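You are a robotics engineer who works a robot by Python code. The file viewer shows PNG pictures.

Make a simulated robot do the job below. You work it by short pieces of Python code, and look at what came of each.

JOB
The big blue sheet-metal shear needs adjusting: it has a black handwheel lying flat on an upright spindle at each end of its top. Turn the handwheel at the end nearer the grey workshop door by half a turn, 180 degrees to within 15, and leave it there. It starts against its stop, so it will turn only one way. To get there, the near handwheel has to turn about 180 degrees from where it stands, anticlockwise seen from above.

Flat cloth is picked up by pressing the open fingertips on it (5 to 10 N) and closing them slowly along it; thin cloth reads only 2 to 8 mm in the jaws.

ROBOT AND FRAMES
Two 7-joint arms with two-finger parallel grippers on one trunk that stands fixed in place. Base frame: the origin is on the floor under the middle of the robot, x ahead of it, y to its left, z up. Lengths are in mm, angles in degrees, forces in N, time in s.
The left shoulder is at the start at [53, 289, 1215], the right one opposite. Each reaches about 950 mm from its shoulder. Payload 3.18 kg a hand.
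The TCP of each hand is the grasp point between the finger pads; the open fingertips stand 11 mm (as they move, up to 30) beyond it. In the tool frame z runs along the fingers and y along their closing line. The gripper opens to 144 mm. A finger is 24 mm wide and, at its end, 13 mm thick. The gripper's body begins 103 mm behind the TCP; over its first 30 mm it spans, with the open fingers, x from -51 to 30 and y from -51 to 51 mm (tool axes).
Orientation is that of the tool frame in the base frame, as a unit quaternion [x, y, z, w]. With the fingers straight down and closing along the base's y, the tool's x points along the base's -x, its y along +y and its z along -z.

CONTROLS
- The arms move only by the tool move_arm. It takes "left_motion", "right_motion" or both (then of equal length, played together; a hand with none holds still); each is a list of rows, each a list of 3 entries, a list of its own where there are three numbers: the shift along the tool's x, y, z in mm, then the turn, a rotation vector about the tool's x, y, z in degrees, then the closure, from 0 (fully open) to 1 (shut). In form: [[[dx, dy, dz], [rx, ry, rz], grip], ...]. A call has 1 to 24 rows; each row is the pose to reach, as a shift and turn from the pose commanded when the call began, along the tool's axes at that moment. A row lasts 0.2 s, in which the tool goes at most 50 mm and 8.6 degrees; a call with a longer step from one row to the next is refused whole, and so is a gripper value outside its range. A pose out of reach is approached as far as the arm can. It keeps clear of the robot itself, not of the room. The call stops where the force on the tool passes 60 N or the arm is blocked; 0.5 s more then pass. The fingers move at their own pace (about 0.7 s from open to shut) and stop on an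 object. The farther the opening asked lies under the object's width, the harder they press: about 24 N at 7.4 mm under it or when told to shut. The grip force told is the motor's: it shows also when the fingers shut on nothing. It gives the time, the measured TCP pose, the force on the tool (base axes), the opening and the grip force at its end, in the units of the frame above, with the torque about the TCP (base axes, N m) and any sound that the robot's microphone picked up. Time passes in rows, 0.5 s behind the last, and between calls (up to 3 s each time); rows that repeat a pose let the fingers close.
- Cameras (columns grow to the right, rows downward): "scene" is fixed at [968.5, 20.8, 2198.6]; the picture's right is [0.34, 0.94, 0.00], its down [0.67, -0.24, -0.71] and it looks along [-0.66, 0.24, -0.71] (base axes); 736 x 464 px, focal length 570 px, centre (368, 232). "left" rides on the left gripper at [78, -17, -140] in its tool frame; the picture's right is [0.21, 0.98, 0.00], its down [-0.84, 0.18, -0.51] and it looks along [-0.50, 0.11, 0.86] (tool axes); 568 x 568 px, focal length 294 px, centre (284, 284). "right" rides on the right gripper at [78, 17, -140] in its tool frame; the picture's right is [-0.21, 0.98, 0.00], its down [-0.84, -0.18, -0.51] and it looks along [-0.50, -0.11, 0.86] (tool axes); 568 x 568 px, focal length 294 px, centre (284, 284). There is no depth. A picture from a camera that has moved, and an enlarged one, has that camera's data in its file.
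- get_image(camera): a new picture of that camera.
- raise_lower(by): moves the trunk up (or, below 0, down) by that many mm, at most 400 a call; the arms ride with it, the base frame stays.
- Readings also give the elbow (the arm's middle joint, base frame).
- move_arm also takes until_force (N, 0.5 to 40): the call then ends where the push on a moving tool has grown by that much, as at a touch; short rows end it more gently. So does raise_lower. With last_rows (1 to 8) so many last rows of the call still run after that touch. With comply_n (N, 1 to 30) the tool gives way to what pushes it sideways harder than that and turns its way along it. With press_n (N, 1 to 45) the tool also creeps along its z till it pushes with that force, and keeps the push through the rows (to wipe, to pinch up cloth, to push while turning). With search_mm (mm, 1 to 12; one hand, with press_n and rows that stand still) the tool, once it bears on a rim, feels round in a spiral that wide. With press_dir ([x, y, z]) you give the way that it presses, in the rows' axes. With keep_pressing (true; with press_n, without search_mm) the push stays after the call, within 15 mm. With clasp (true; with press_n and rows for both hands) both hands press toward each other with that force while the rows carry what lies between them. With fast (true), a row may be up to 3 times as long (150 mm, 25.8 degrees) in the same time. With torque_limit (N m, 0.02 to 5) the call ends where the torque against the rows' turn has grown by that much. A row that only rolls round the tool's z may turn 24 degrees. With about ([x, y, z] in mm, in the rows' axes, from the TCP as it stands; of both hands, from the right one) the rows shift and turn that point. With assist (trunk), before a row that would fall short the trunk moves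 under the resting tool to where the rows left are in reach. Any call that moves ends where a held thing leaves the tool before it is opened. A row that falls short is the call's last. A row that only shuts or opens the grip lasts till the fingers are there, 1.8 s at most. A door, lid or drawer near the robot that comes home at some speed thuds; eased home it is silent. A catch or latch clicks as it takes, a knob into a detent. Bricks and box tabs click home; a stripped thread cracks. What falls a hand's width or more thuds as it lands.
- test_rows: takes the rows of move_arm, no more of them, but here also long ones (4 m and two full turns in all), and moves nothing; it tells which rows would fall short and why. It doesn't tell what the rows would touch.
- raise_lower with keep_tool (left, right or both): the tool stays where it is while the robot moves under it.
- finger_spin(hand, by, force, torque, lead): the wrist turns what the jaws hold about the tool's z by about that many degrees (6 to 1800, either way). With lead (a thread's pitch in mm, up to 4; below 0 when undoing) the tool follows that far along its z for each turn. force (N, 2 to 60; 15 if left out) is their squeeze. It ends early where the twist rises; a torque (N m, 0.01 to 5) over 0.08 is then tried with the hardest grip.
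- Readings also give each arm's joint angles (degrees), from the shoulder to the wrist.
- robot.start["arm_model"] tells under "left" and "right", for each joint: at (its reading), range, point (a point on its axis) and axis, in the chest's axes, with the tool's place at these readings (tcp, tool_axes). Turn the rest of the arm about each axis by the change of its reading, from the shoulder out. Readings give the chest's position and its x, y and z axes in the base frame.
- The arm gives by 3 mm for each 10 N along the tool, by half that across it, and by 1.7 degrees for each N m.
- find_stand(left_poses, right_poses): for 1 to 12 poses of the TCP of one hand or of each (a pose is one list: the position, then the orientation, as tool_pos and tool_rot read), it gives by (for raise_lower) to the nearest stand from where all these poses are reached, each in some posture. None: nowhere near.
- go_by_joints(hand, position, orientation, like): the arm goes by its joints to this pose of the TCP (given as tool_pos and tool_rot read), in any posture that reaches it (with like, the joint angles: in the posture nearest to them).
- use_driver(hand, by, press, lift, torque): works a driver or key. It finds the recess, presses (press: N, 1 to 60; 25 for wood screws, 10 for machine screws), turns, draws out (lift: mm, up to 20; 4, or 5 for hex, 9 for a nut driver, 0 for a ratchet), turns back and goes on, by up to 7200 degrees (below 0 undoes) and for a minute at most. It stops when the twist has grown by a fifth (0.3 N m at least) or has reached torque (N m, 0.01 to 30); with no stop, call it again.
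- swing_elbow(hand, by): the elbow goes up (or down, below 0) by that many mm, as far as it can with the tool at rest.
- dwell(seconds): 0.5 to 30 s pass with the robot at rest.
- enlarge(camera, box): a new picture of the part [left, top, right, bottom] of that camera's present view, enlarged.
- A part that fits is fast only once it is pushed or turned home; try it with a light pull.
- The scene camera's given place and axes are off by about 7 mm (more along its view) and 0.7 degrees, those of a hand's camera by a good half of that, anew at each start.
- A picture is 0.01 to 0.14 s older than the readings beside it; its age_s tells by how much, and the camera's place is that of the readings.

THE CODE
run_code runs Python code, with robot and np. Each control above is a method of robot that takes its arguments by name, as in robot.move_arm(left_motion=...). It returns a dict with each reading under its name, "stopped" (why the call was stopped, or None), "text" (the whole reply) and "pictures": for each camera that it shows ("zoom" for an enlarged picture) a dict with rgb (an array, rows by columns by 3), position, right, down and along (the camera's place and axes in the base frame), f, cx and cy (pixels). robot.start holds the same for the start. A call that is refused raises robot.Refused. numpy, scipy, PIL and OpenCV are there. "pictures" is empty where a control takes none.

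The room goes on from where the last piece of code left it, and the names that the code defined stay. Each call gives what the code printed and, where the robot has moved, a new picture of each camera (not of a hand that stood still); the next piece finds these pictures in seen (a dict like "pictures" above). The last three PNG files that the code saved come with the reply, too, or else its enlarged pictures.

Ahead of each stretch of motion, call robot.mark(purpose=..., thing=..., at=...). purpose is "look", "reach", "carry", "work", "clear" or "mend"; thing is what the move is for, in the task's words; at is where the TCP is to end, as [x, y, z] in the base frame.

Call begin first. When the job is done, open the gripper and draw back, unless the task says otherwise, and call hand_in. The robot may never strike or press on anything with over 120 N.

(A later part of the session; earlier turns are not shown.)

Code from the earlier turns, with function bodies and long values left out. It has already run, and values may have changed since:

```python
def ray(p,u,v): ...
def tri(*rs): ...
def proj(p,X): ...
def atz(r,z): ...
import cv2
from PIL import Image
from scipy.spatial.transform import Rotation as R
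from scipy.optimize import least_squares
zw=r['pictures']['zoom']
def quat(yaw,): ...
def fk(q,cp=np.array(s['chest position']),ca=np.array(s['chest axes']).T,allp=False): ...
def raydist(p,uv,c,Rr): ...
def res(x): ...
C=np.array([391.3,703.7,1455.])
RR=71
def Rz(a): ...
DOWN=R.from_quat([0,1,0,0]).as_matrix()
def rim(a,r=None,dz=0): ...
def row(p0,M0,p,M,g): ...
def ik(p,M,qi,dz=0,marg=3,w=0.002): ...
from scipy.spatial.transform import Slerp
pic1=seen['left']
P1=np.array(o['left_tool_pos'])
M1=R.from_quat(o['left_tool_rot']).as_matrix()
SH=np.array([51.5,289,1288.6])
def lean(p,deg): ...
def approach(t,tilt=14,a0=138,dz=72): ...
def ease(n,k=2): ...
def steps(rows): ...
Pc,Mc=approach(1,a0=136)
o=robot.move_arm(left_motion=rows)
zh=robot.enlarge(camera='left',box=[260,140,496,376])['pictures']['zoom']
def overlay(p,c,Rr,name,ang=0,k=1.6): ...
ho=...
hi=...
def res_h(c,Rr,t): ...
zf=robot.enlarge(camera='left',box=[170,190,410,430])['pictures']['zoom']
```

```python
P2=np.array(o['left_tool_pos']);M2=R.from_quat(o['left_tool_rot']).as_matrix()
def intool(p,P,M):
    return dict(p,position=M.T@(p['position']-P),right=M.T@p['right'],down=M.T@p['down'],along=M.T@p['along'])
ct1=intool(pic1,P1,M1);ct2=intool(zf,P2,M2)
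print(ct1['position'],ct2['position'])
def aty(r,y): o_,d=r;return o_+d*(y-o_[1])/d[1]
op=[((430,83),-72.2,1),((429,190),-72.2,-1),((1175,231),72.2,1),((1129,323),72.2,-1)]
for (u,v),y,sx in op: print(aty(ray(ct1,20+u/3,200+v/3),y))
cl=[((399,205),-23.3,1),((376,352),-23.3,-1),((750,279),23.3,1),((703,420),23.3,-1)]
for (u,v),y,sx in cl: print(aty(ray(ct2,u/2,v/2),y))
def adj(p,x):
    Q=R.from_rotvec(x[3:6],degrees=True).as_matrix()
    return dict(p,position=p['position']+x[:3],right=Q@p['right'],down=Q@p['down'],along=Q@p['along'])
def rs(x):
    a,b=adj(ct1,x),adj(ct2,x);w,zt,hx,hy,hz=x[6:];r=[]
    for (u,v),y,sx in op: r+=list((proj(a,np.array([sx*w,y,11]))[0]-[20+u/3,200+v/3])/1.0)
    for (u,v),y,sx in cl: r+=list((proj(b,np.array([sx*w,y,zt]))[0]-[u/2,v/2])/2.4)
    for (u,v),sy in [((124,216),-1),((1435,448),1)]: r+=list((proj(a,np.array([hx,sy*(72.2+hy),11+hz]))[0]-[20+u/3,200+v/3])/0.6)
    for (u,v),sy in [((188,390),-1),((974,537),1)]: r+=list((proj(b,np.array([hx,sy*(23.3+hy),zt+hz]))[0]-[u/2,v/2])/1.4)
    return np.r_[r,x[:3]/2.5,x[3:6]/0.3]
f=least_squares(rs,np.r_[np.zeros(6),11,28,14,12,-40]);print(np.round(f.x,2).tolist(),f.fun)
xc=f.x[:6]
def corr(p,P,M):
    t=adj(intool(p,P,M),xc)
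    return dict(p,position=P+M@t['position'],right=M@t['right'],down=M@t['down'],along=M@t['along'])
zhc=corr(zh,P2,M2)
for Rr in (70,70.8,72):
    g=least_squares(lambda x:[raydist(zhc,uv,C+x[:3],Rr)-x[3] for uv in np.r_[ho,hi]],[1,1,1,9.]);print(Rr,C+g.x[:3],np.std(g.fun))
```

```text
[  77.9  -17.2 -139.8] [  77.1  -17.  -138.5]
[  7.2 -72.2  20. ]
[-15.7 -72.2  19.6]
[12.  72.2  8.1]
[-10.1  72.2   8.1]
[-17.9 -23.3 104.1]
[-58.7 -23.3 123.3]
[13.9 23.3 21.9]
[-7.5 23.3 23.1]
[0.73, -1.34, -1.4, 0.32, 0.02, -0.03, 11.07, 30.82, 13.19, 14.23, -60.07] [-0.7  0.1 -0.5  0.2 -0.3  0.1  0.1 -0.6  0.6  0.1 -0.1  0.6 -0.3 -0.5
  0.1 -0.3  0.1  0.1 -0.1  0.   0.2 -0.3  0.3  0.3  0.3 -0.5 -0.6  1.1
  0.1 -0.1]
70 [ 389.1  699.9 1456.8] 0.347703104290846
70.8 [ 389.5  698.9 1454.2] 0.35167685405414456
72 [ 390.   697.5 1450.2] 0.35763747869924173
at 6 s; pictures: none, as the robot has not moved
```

```python
C=np.array([389.5,699,1455.5]);RR=70.8;A0=136
Pg=rim(A0);Mg=Rz(A0-270)@DOWN
sl=Slerp([0,1],R.from_matrix([Mc,Mg]))
rows=[row(Pc,Mc,Pc+(Pg-Pc)*t,sl(min(t,1)).as_matrix(),0.68) for t in ease(8)]
print(steps(rows),robot.test_rows(left_motion=rows+[row(Pc,Mc,rim(a),Rz(a-270)@DOWN,.68) for a in np.linspace(A0,A0+184,14)[1:]])['text'])
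robot.mark(purpose='reach',thing='near handwheel',at=[float(x) for x in Pg])
o=robot.move_arm(left_motion=rows,until_force=12)
print(Pg,o['text'])
Pc,Mc=Pg,Mg
```

```text
[11.9  2.3] left hand would fall short: row 21 (row 21: the arm would meet the robot's body; short by 11.0 mm and 222.0 degrees; another posture of the arm reaches the last pose; with assist the robot looks for a place from which the rows are in reach)
[ 338.6  748.2 1455.5] clock: 9.5
left_tool_pos: [339.3, 748.1, 1456.9]
left_tool_rot: [0.92, 0.392, 0.001, 0.001]
left_force: [0.8, 0.3, 0.2]
left_moment: [0.02, 0.0, -0.01]
left_opening: 46.7
left_finger_force: 0.1
left_joint angles: [144.6, 25.5, 87.1, 34.9, -23.4, 153.6, -91.7]
left_elbow: [230.6, 473.2, 1545.1]
right_tool_pos: [339.3, -288.3, 1384.8]
right_tool_rot: [0.001, 1.0, -0.001, 0.0]
right_force: [0.0, 0.3, 0.6]
right_moment: [0.01, -0.02, 0.0]
right_opening: 144.0
right_finger_force: 0.1
right_joint angles: [-10.1, 134.5, 51.7, 110.3, -79.2, 124.3, -172.5]
right_elbow: [117.3, -532.7, 1554.4]
left joints allow a turn about the tool's z of: [110.0, -270.0]
trunk travel left (down, up): [-369.0, 0.0]
chest position: [31.2, 0.1, 1288.5]
chest axes: [[1.0, 0.0, -0.0027], [0.0, 1.0, 0.0001], [0.0027, -0.0001, 1.0]]
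at 10 s; pictures: scene, left
```

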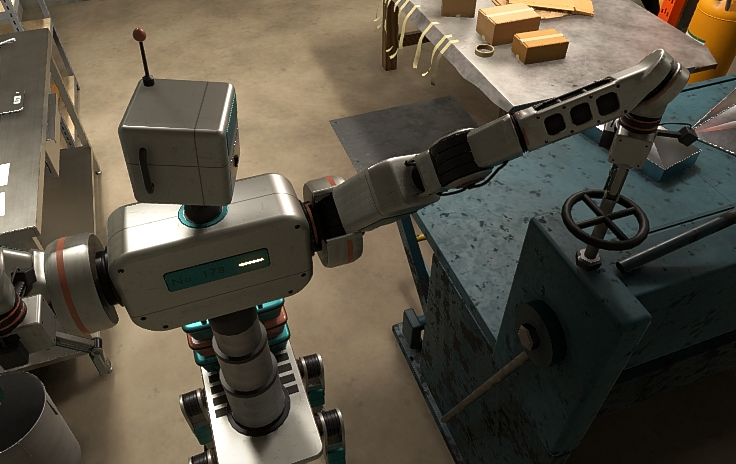

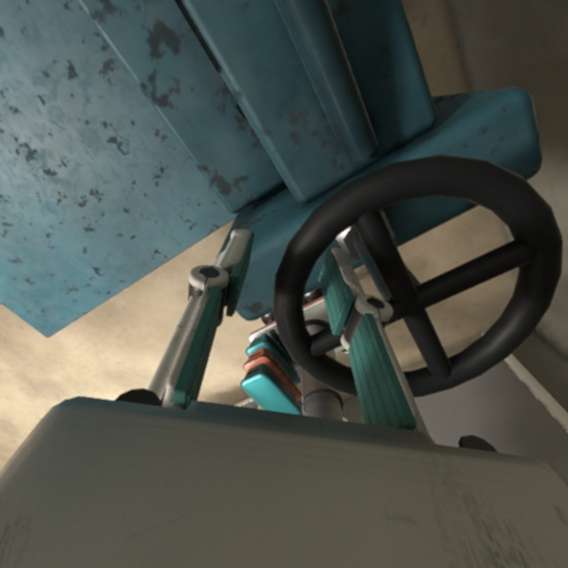

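```python
P3=np.array(o['left_tool_pos']);M3=R.from_quat(o['left_tool_rot']).as_matrix()
z3=robot.enlarge(camera='left',box=[264,124,568,428])['pictures']['zoom']
z3c=corr(z3,P3,M3)
print(intool(z3,P3,M3)['position'])
overlay(z3c,C-[0,0,1.3],RR,'ov.png')
def arc(P,M,c,angs,g=1):
    out=[]
    for a in angs:
        p=c+Rz(a)@(P-c)
        out.append([[float(x) for x in M.T@(p-P)],[float(x) for x in M.T@np.array([0,0,a])],g])
    return out
print(robot.test_rows(left_motion=arc(Pc,Mc,C,np.linspace(0,184,24)[1:]))['text'])
```

```text
[  77.   -17.5 -139.7]
every row is in reach
at 10 s; pictures: scene, ov.png
```

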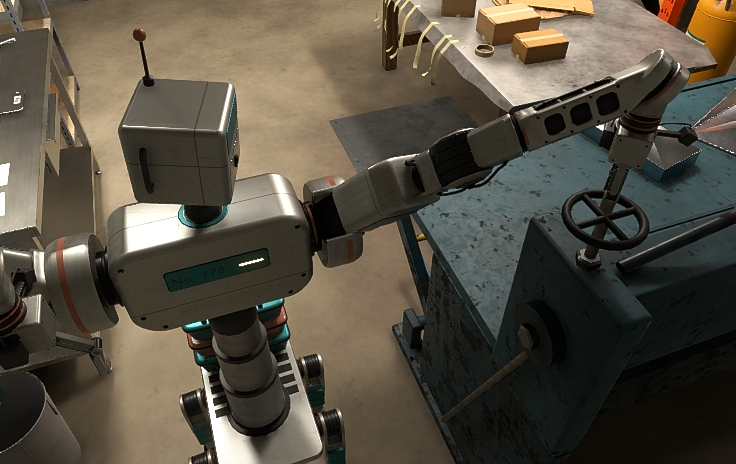

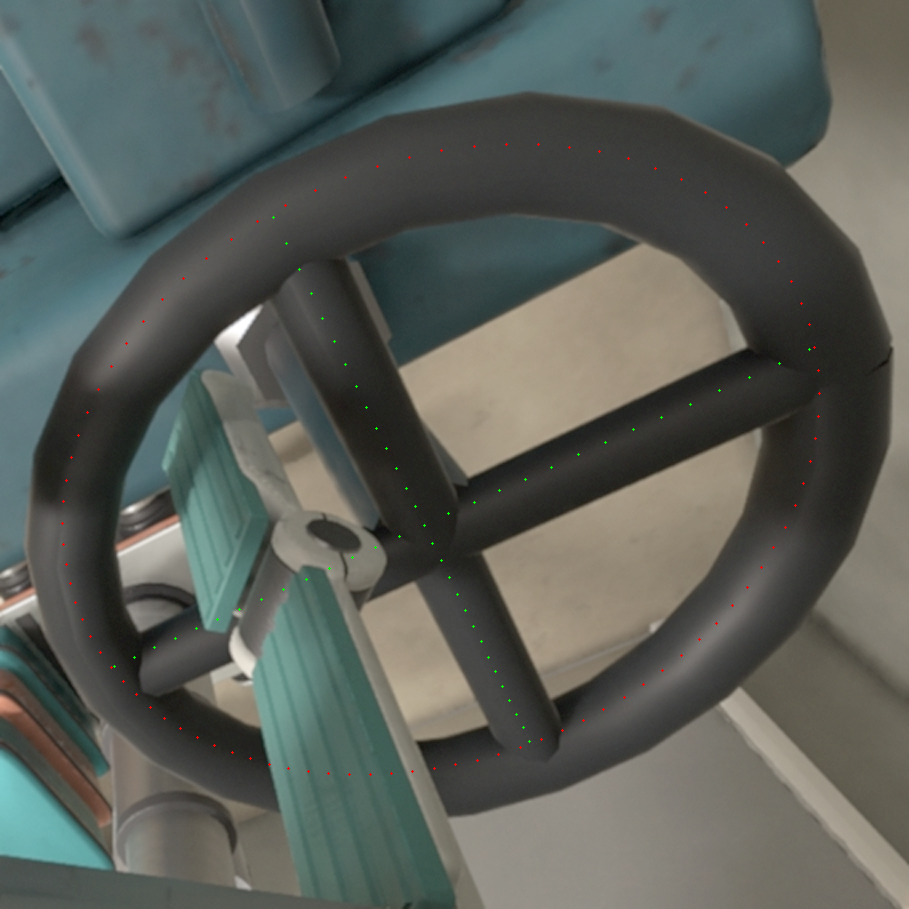

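```python
o3=np.array([(26,545),(36,452),(74,356),(148,258),(250,177),(385,117),(530,93),(665,108),(780,163),(858,250),(892,350),(889,445),(855,540),(800,626),(727,698),(648,752),(560,792),(470,814),(275,811),(205,788),(140,750),(83,697),(45,630)])/1.6
i3=np.array([(117,540),(125,473),(158,405),(213,340),(400,233),(515,213),(605,224),(678,258),(725,303),(762,450),(745,510),(710,570),(662,622),(605,668),(450,735),(125,605)])/1.6
def rs(x): return [raydist(zhc,uv,C+x[:3],x[4])-x[3] for uv in np.r_[ho,hi]]+[raydist(z3c,uv,C+x[:3],x[4])-x[3] for uv in np.r_[o3,i3]]
g=least_squares(rs,[1,1,1,9.,71]);print(C+g.x[:3],g.x[3:],np.std(g.fun))
for Rr in (69,70,70.8):
    g=least_squares(lambda x:[raydist(z3c,uv,C+x[:3],Rr)-x[3] for uv in np.r_[o3,i3]],[1,1,1,9.]);print(Rr,C+g.x[:3],np.std(g.fun),M3.T@(C+g.x[:3]-P3))
```

```text
[ 389.1  700.9 1459.8] [ 8.5 68.8] 0.51529983686164
69 [ 389.8  700.  1458.9] 0.235851498519778 [ 0.2 69.7 -1.8]
70 [ 389.9  698.3 1456.9] 0.23926963617947022 [-0.9 71.   0.2]
70.8 [ 390.   696.9 1455.2] 0.24200414630724412 [-1.8 72.1  1.8]
at 10 s; pictures: none, as the robot has not moved
```

```python
robot.mark(purpose='reach',thing='near handwheel',at=[float(x) for x in Pg])
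o=robot.move_arm(left_motion=[[[0,0,0],[0,0,0],1]])
def brief(o): print({k:v for k,v in o.items() if k not in('pictures','text') and not k.startswith('right')})
brief(o)
```

```text
{'stopped': None, 'clock': 10.4, 'left_tool_pos': [339.5, 748.0, 1458.3], 'left_tool_rot': [0.92, 0.391, 0.001, 0.001], 'left_force': [3.4, -3.7, 0.3], 'left_mean force': [0.93, -1.09, -0.03], 'left_moment': [0.1, 0.08, -0.04], 'left_opening': 18.4, 'left_finger_force': 23.3, 'left_joint angles': [144.5, 25.3, 87.0, 35.1, -23.2, 153.4, -91.6], 'left_elbow': [232.9, 474.8, 1546.5], "left joints allow a turn about the tool's z of": [110.0, -270.0], 'trunk travel left (down, up)': [-369.0, 0.0], 'chest position': [31.5, -0.1, 1288.5], 'chest axes': [[1.0, 0.0, -0.003], [0.0, 1.0, 0.0002], [0.003, -0.0002, 1.0]]}
at 10 s; pictures: scene, left
```

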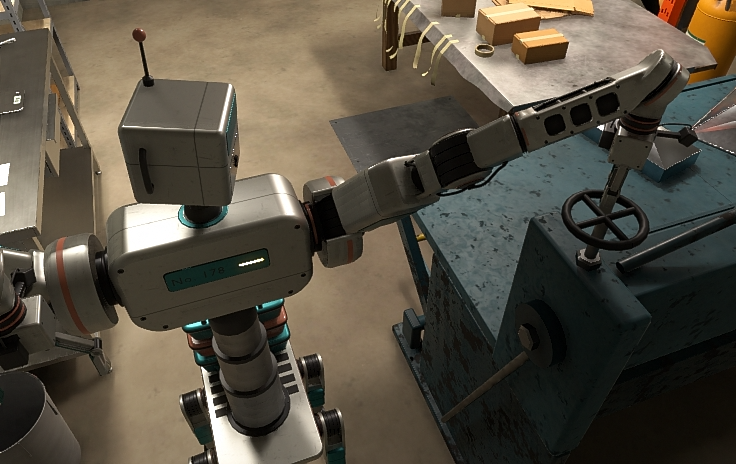

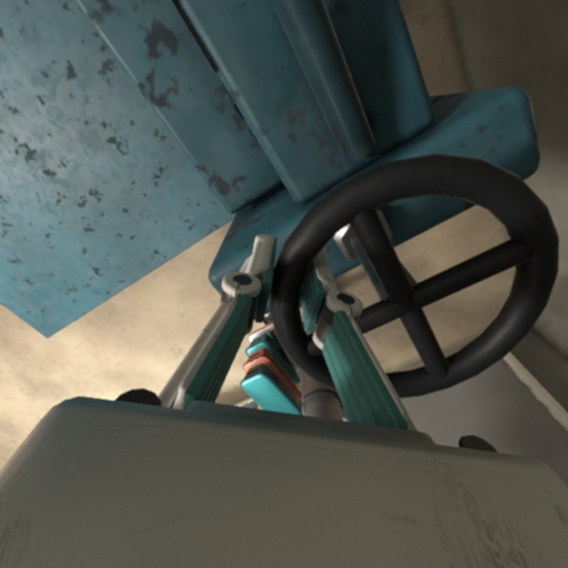

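```python
robot.mark(purpose='work',thing='near handwheel',at=[float(x) for x in rim(A0+180)])
rows=arc(Pc,Mc,C,60*ease(10,1));print(steps(rows))
o=robot.move_arm(left_motion=rows)
brief(o);print(rim(A0+60))
if not o['stopped']: Pc=C+Rz(60)@(Pc-C);Mc=Rz(60)@Mc
za=robot.enlarge(camera='scene',box=[545,180,668,276])['pictures']['zoom']
overlay(za,np.array([391.3,703.7,1455]),71,'ov.png',ang=60,k=1.3)
```

```text
[8.2 6.7]
{'stopped': None, 'clock': 12.9, 'left_tool_pos': [323.4, 681.4, 1457.4], 'left_tool_rot': [0.605, 0.796, 0.002, 0.001], 'left_force': [3.8, 1.5, 0.5], 'left_moment': [0.15, -0.07, -0.18], 'left_opening': 18.4, 'left_finger_force': 23.6, 'left_joint angles': [138.9, 9.9, 76.3, 61.1, -12.8, 147.5, -40.2], 'left_elbow': [280.0, 381.3, 1558.3], "left joints allow a turn about the tool's z of": [180.0, -230.0], 'trunk travel left (down, up)': [-369.0, 0.0], 'chest position': [31.7, 0.6, 1288.9], 'chest axes': [[1.0, 0.0, -0.0032], [0.0, 1.0, -0.0003], [0.0032, 0.0003, 1.0]]}
[ 321.4  679.5 1455.5]
at 13 s; pictures: scene, left, ov.png
```

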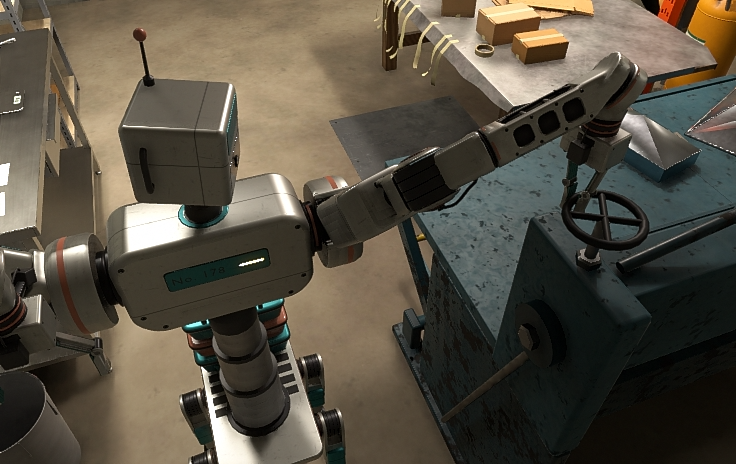

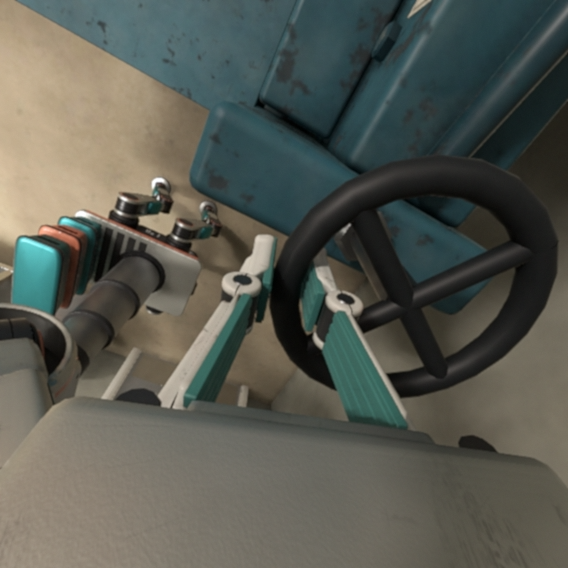

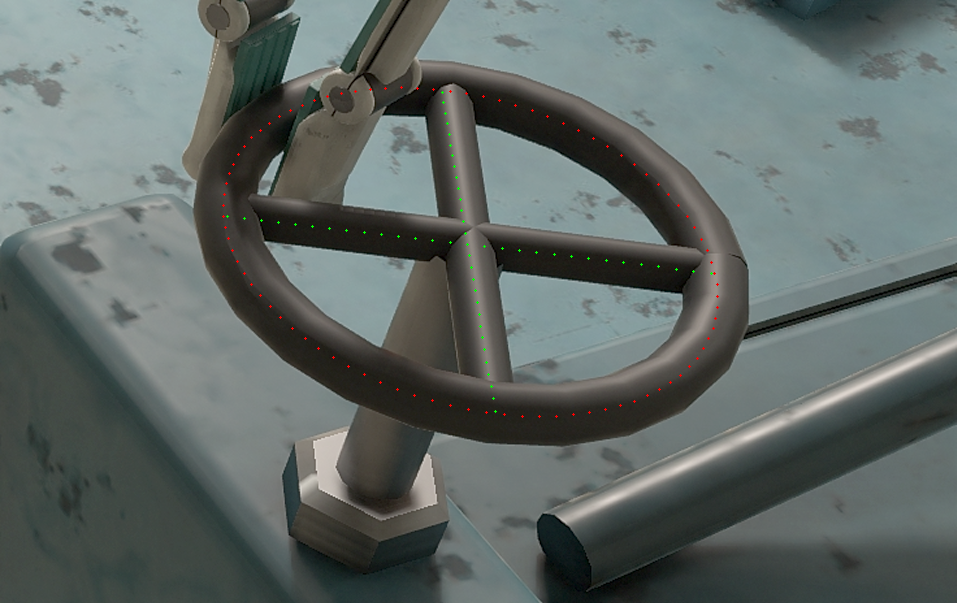

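```python
C2=C+[0.6,0.3,0]
rows=arc(Pc,Mc,C2,120.5*ease(18,2));print(steps(rows))
t=robot.test_rows(left_motion=rows)['text'];print(t)
if t.startswith('every'):
    o=robot.move_arm(left_motion=rows)
    brief(o)
    if not o['stopped']: Pc=C2+Rz(120.5)@(Pc-C2);Mc=Rz(120.5)@Mc
    print(Pc)
    za=robot.enlarge(camera='scene',box=[545,180,668,276])['pictures']['zoom']
    overlay(za,np.array([391.3,703.7,1455]),71,'ov.png',ang=180,k=1.3)
```

```text
[9.4 7.5]
every row is in reach
{'stopped': None, 'clock': 17.7, 'left_tool_pos': [439.4, 651.2, 1455.9], 'left_tool_rot': [-0.388, 0.921, 0.001, -0.002], 'left_force': [-3.6, 2.1, 1.2], 'left_moment': [0.0, 0.18, -0.25], 'left_opening': 18.4, 'left_finger_force': 24.2, 'left_joint angles': [138.7, 12.9, 93.7, 40.6, -19.2, 153.3, 98.9], 'left_elbow': [281.9, 398.4, 1548.8], "left joints allow a turn about the tool's z of": [300.0, -80.0], 'trunk travel left (down, up)': [-369.0, 0.0], 'chest position': [29.7, 1.2, 1289.3], 'chest axes': [[1.0, 0.0, -0.0022], [0.0, 1.0, -0.0002], [0.0022, 0.0002, 1.0]]}
[ 442.   650.2 1455.5]
at 18 s; pictures: scene, left, ov.png
```

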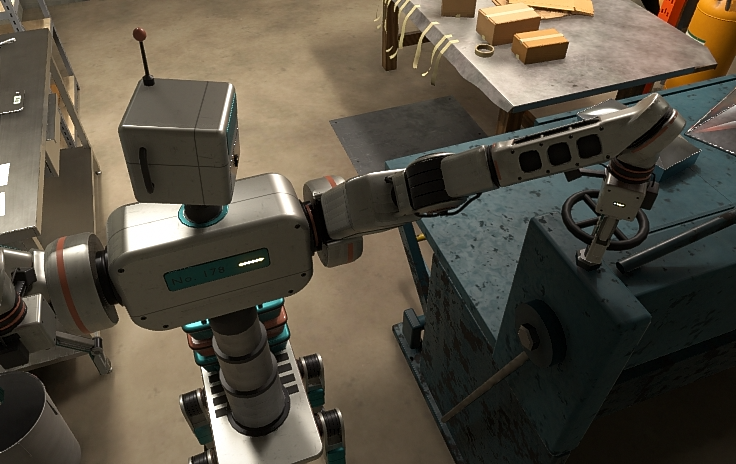

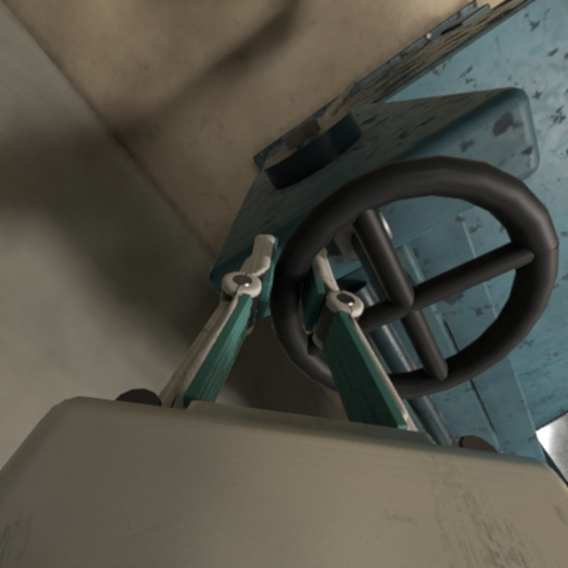

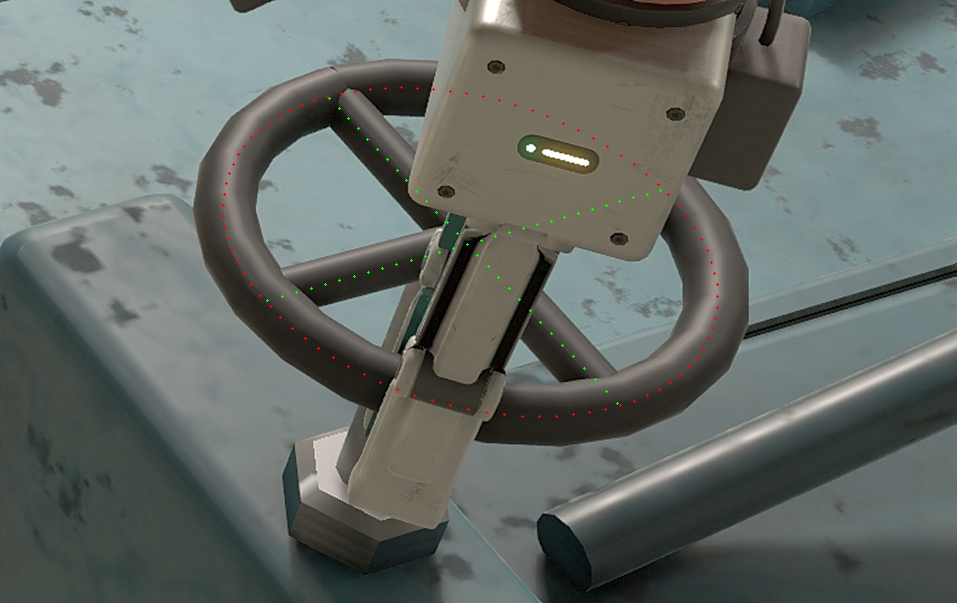

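```python
h=Pc-SH;h[2]=0;h/=np.linalg.norm(h)
Pb=Pc+[-1,0.5,0]
way=[(5,0,1,.69),(17,1.5,3.5,.69),(34,3.5,7,.69),(52,6,11,.69),(68,16,15,.69),(77,42,18,.55),(80,78,20,.3),(80,115,21,.05),(80,142,22,0),(80,152,22,0)]
rows=[[[0,0,0],[0,0,0],0.69]]+[row(Pc,Mc,Pb+[0,0,dz]-h*b,lean(Pc.copy(),tl)@Mc,g) for dz,b,tl,g in way]
print(steps(rows));t=robot.test_rows(left_motion=rows)['text'];print(t)
if t.startswith('every'):
    robot.mark(purpose='clear',thing='near handwheel',at=[float(x) for x in Pb+[0,0,80]-h*152])
    o=robot.move_arm(left_motion=rows);brief(o)
    za=robot.enlarge(camera='scene',box=[545,180,668,276])['pictures']['zoom']
    Image.fromarray((255*(np.vstack([zw['rgb'],za['rgb']])/255.)**0.65).astype(np.uint8)).save('cmp.png')
```

```text
[37.  4.]
left hand would fall short: row 7, 8, 9, 10, 11 (row 7: the arm would meet the robot's body; short by 27.0 mm and 3.0 degrees; no clear posture reaches the last pose from here; it does with the tool turned by [-14.0, 0.0, -4.0] degrees about the base axes; with assist the robot looks for a place from which the rows are in reach)
at 18 s; pictures: scene
```

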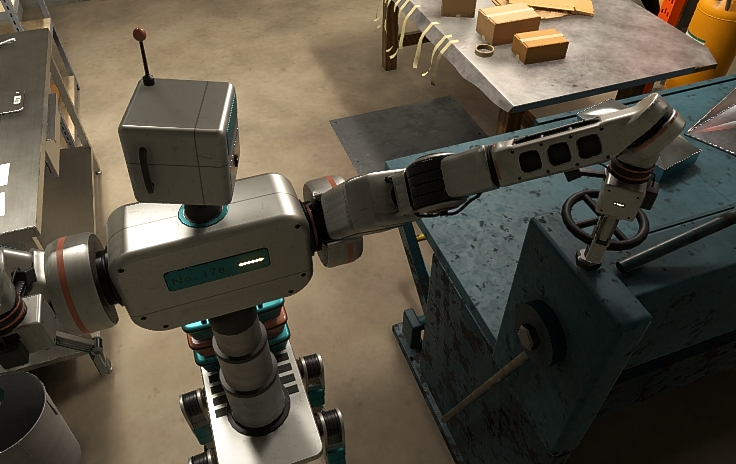

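```python
def retreat(end,tl_end,yaw,tl0=12):
    out=[[[0,0,0],[0,0,0],0.69]]
    for dz,b,k in [(5,0,.08),(17,1.5,.27),(34,3,.55),(52,5,.83)]:
        out.append(row(Pc,Mc,Pb+[0,0,dz]-h*b,lean(Pc.copy(),tl0*k)@Mc,.69))
    for dz,t,g in [(65,.07,.69),(71,.24,.55),(73,.48,.3),(73,.72,.05),(73,.91,0),(73,1,0)]:
        p=Pb-h*6*(1-t)+np.array([*end,0])*t+[0,0,dz]
        out.append(row(Pc,Mc,p,lean(p.copy(),tl0+(tl_end-tl0)*t)@Rz(yaw*t)@Mc,g))
    return out,p
for end in [(0,-130),(30,-140),(-40,-120),(-170,-20)]:
    for tl,yaw in [(12,0),(6,0),(8,-25)]:
        rows,p=retreat(end,tl,yaw)
        print(end,tl,yaw,steps(rows),robot.test_rows(left_motion=rows)['text'][:150])
```

```text
(0, -130) 12 0 [30.3  3.4] left hand would fall short: row 8, 9, 10, 11 (row 8: the arm would meet the robot's body; short by 19.0 mm and 0.0 degrees; no clear posture reaches t
(0, -130) 6 0 [30.3  3.4] left hand would fall short: row 9, 10, 11 (row 9: the arm would meet the robot's body; short by 26.0 mm and 1.0 degrees; the last pose is in reach wit
(0, -130) 8 -25 [30.3  6.1] left hand would fall short: row 9, 10, 11 (row 9: the arm would meet the robot's body; short by 33.0 mm and 7.0 degrees; another posture of the arm re
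(30, -140) 12 0 [33.7  3.4] left hand would fall short: row 8, 9, 10, 11 (row 8: the arm would meet the robot's body; short by 21.0 mm and 0.0 degrees; no clear posture reaches t
(30, -140) 6 0 [33.7  3.4] left hand would fall short: row 9, 10, 11 (row 9: the arm would meet the robot's body; short by 21.0 mm and 1.0 degrees; no clear posture reaches the 
(30, -140) 8 -25 [33.7  6.1] left hand would fall short: row 9, 10, 11 (row 9: the arm would meet the robot's body; short by 31.0 mm and 6.0 degrees; another posture of the arm re
(-40, -120) 12 0 [29.2  3.4] left hand would fall short: row 8, 9, 10, 11 (row 8: the arm would meet the robot's body; short by 25.0 mm and 0.0 degrees; the last pose is in reach 
(-40, -120) 6 0 [29.2  3.4] left hand would fall short: row 8, 9, 10, 11 (row 8: the arm would meet the robot's body; short by 8.0 mm and 0.0 degrees; no clear posture reaches th
(-40, -120) 8 -25 [29.2  6.1] left hand would fall short: row 8, 9, 10, 11 (row 8: the arm would meet the robot's body; short by 8.0 mm and 2.0 degrees; another posture of the arm 
(-170, -20) 12 0 [40.   3.4] left hand would fall short: row 9, 10, 11 (row 9: the arm would meet the robot's body; short by 37.0 mm and 1.0 degrees; another posture of the arm re
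(-170, -20) 6 0 [40.   3.4] left hand would fall short: row 10, 11 (row 10: the arm would meet the robot's body; short by 21.0 mm and 1.0 degrees; another posture of the arm reac
(-170, -20) 8 -25 [40.   6.2] left hand would fall short: row 9, 10, 11 (row 9: the arm would meet the robot's body; short by 11.0 mm and 2.0 degrees; another posture of the arm re
at 18 s; pictures: scene
```

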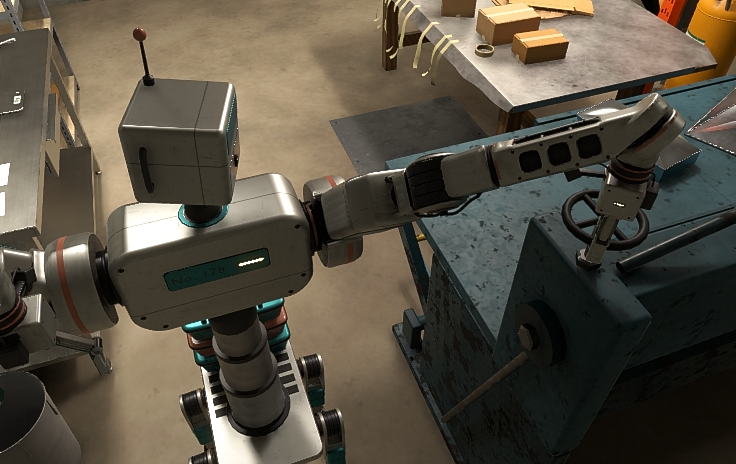

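```python
def retreat(end,dze,tl_end,yaw,tl0=12):
    out=[[[0,0,0],[0,0,0],0.69]]
    for dz,b,k in [(5,0,.08),(17,1.5,.27),(34,3,.55),(52,5,.83)]:
        out.append(row(Pc,Mc,Pb+[0,0,dz]-h*b,lean(Pc.copy(),tl0*k)@Mc,.69))
    for dz,t,g in [(65,.07,.69),(71,.24,.55),(73,.48,.3),(73,.72,.05),(73,.91,0),(73,1,0)]:
        p=Pb-h*6*(1-t)+np.array([*end,dze-73])*t+[0,0,dz]
        out.append(row(Pc,Mc,p,lean(p.copy(),tl0+(tl_end-tl0)*t)@Rz(yaw*t)@Mc,g))
    return out,p
for end,dze,tl,yaw in [((90,-110),70,16,0),((100,-100),70,22,0),((80,-110),55,14,0),((70,-130),30,10,0),((50,20),150,35,0),((80,-20),130,32,0),((100,-60),100,28,0),((-260,40),70,8,-30),((-300,20),60,4,-45)]:
    rows,p=retreat(end,dze,tl,yaw)
    print(end,dze,tl,yaw,steps(rows),robot.test_rows(left_motion=rows)['text'][:150])
```

```text
(90, -110) 70 16 0 [34.1  3.4] left hand would fall short: row 10, 11 (row 10: the arm would meet the robot's body; short by 21.0 mm and 1.0 degrees; no clear posture reaches the la
(100, -100) 70 22 0 [34.1  3.4] left hand would fall short: row 9, 10, 11 (row 9: the arm would meet the robot's body; short by 23.0 mm and 2.0 degrees; another posture of the arm re
(80, -110) 55 14 0 [32.8  3.4] left hand would fall short: row 9, 10, 11 (row 9: the arm would meet the robot's body; short by 32.0 mm and 1.0 degrees; the last pose is in reach wit
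(70, -130) 30 10 0 [36.6  3.4] left hand would fall short: row 8, 9, 10, 11 (row 8: the arm would meet the robot's body; short by 11.0 mm and 0.0 degrees; the last pose is in reach 
(50, 20) 150 35 0 [25.   5.5] every row is in reach
(80, -20) 130 32 0 [25.9  4.8] every row is in reach
(100, -60) 100 28 0 [29.7  4. ] left hand would fall short: row 10, 11 (row 10: the arm would meet the robot's body; short by 22.0 mm and 3.0 degrees; another posture of the arm reac
(-260, 40) 70 8 -30 [62.3  7.5] every row is in reach
(-300, 20) 60 4 -45 [71.2 11.1] every row is in reach
at 18 s; pictures: scene
```

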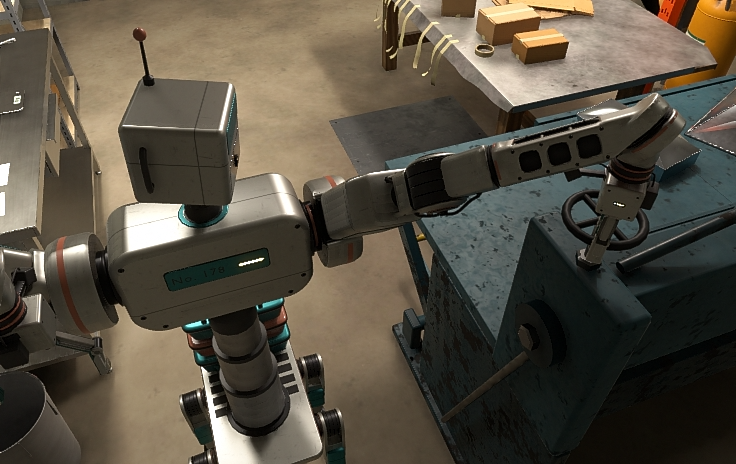

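```python
rows=[[[0,0,0],[0,0,0],0.69]]
for dz,b,k in [(5,0,.08),(17,1.5,.27),(34,3,.55),(54,5,.85)]:
    rows.append(row(Pc,Mc,Pb+[0,0,dz]-h*b,lean(Pc.copy(),12*k)@Mc,.69))
for dz,t,g in [(68,.04,.69),(73,.14,.55),(74,.29,.35),(74,.46,.15),(74,.63,0),(74,.79,0),(73,.91,0),(72,.98,0),(72,1,0)]:
    p=Pb-h*6*(1-t)+np.array([-260,45,0])*t+[0,0,dz]
    rows.append(row(Pc,Mc,p,lean(p.copy(),12-4*t)@Rz(-30*t)@Mc,g))
print(steps(rows));t=robot.test_rows(left_motion=rows)['text'];print(t)
if t.startswith('every'):
    robot.mark(purpose='clear',thing='near handwheel',at=[float(x) for x in p])
    o=robot.move_arm(left_motion=rows);brief(o)
    za=robot.enlarge(camera='scene',box=[545,180,668,276])['pictures']['zoom']
    Image.fromarray((255*(np.vstack([zw['rgb'],za['rgb']])/255.)**0.65).astype(np.uint8)).save('cmp.png')
```

```text
[44.2  5.3]
every row is in reach
{'stopped': None, 'clock': 22.3, 'left_tool_pos': [181.0, 695.4, 1529.4], 'left_tool_rot': [-0.143, 0.987, 0.064, 0.032], 'left_force': [0.0, 0.4, 0.6], 'left_moment': [-0.01, 0.01, 0.04], 'left_opening': 143.4, 'left_finger_force': 0.0, 'left_joint angles': [158.9, 6.7, 78.1, 64.1, -21.1, 131.9, 55.9], 'left_elbow': [172.8, 360.7, 1622.6], "left joints allow a turn about the tool's z of": [240.0, -160.0], 'trunk travel left (down, up)': [-369.0, 1.0], 'chest position': [31.4, -1.2, 1288.4], 'chest axes': [[1.0, 0.0, -0.0027], [0.0, 1.0, 0.0002], [0.0027, -0.0002, 1.0]]}
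at 22 s; pictures: scene, left, cmp.png
```

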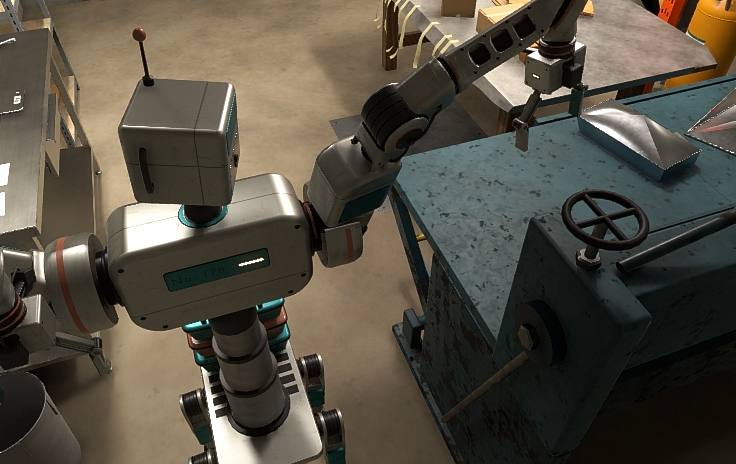

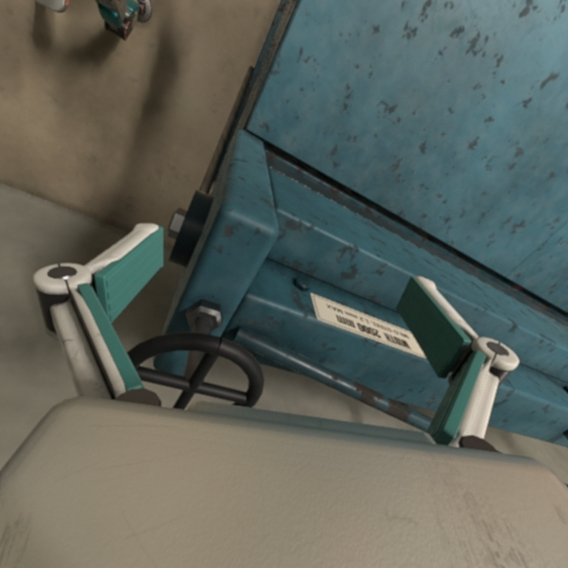

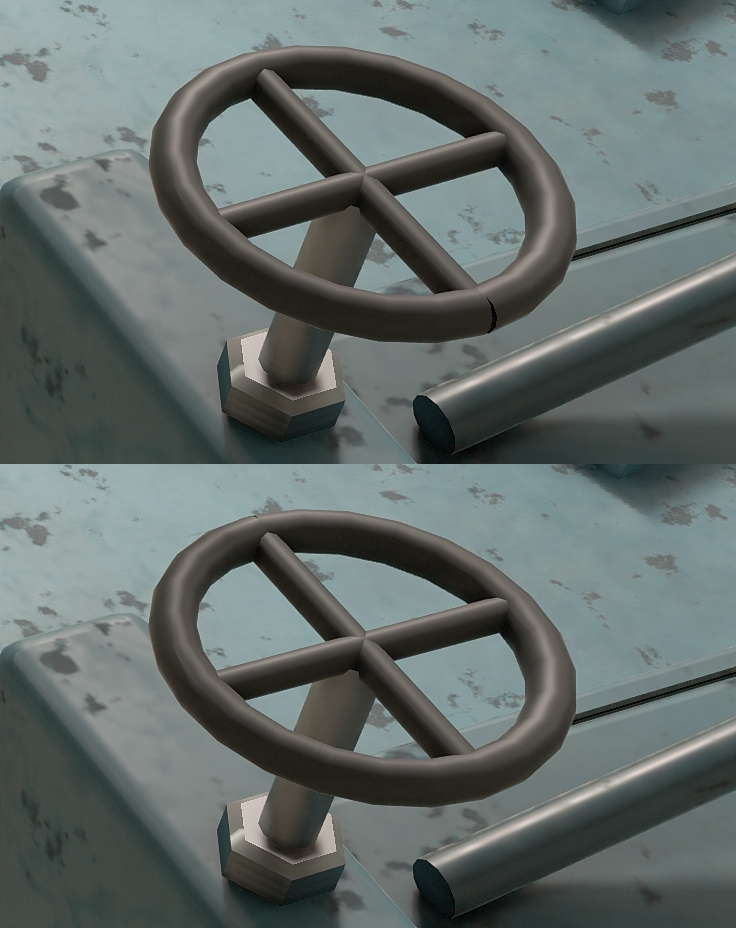

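Request:
hand_in()

```text
Handed in.
```

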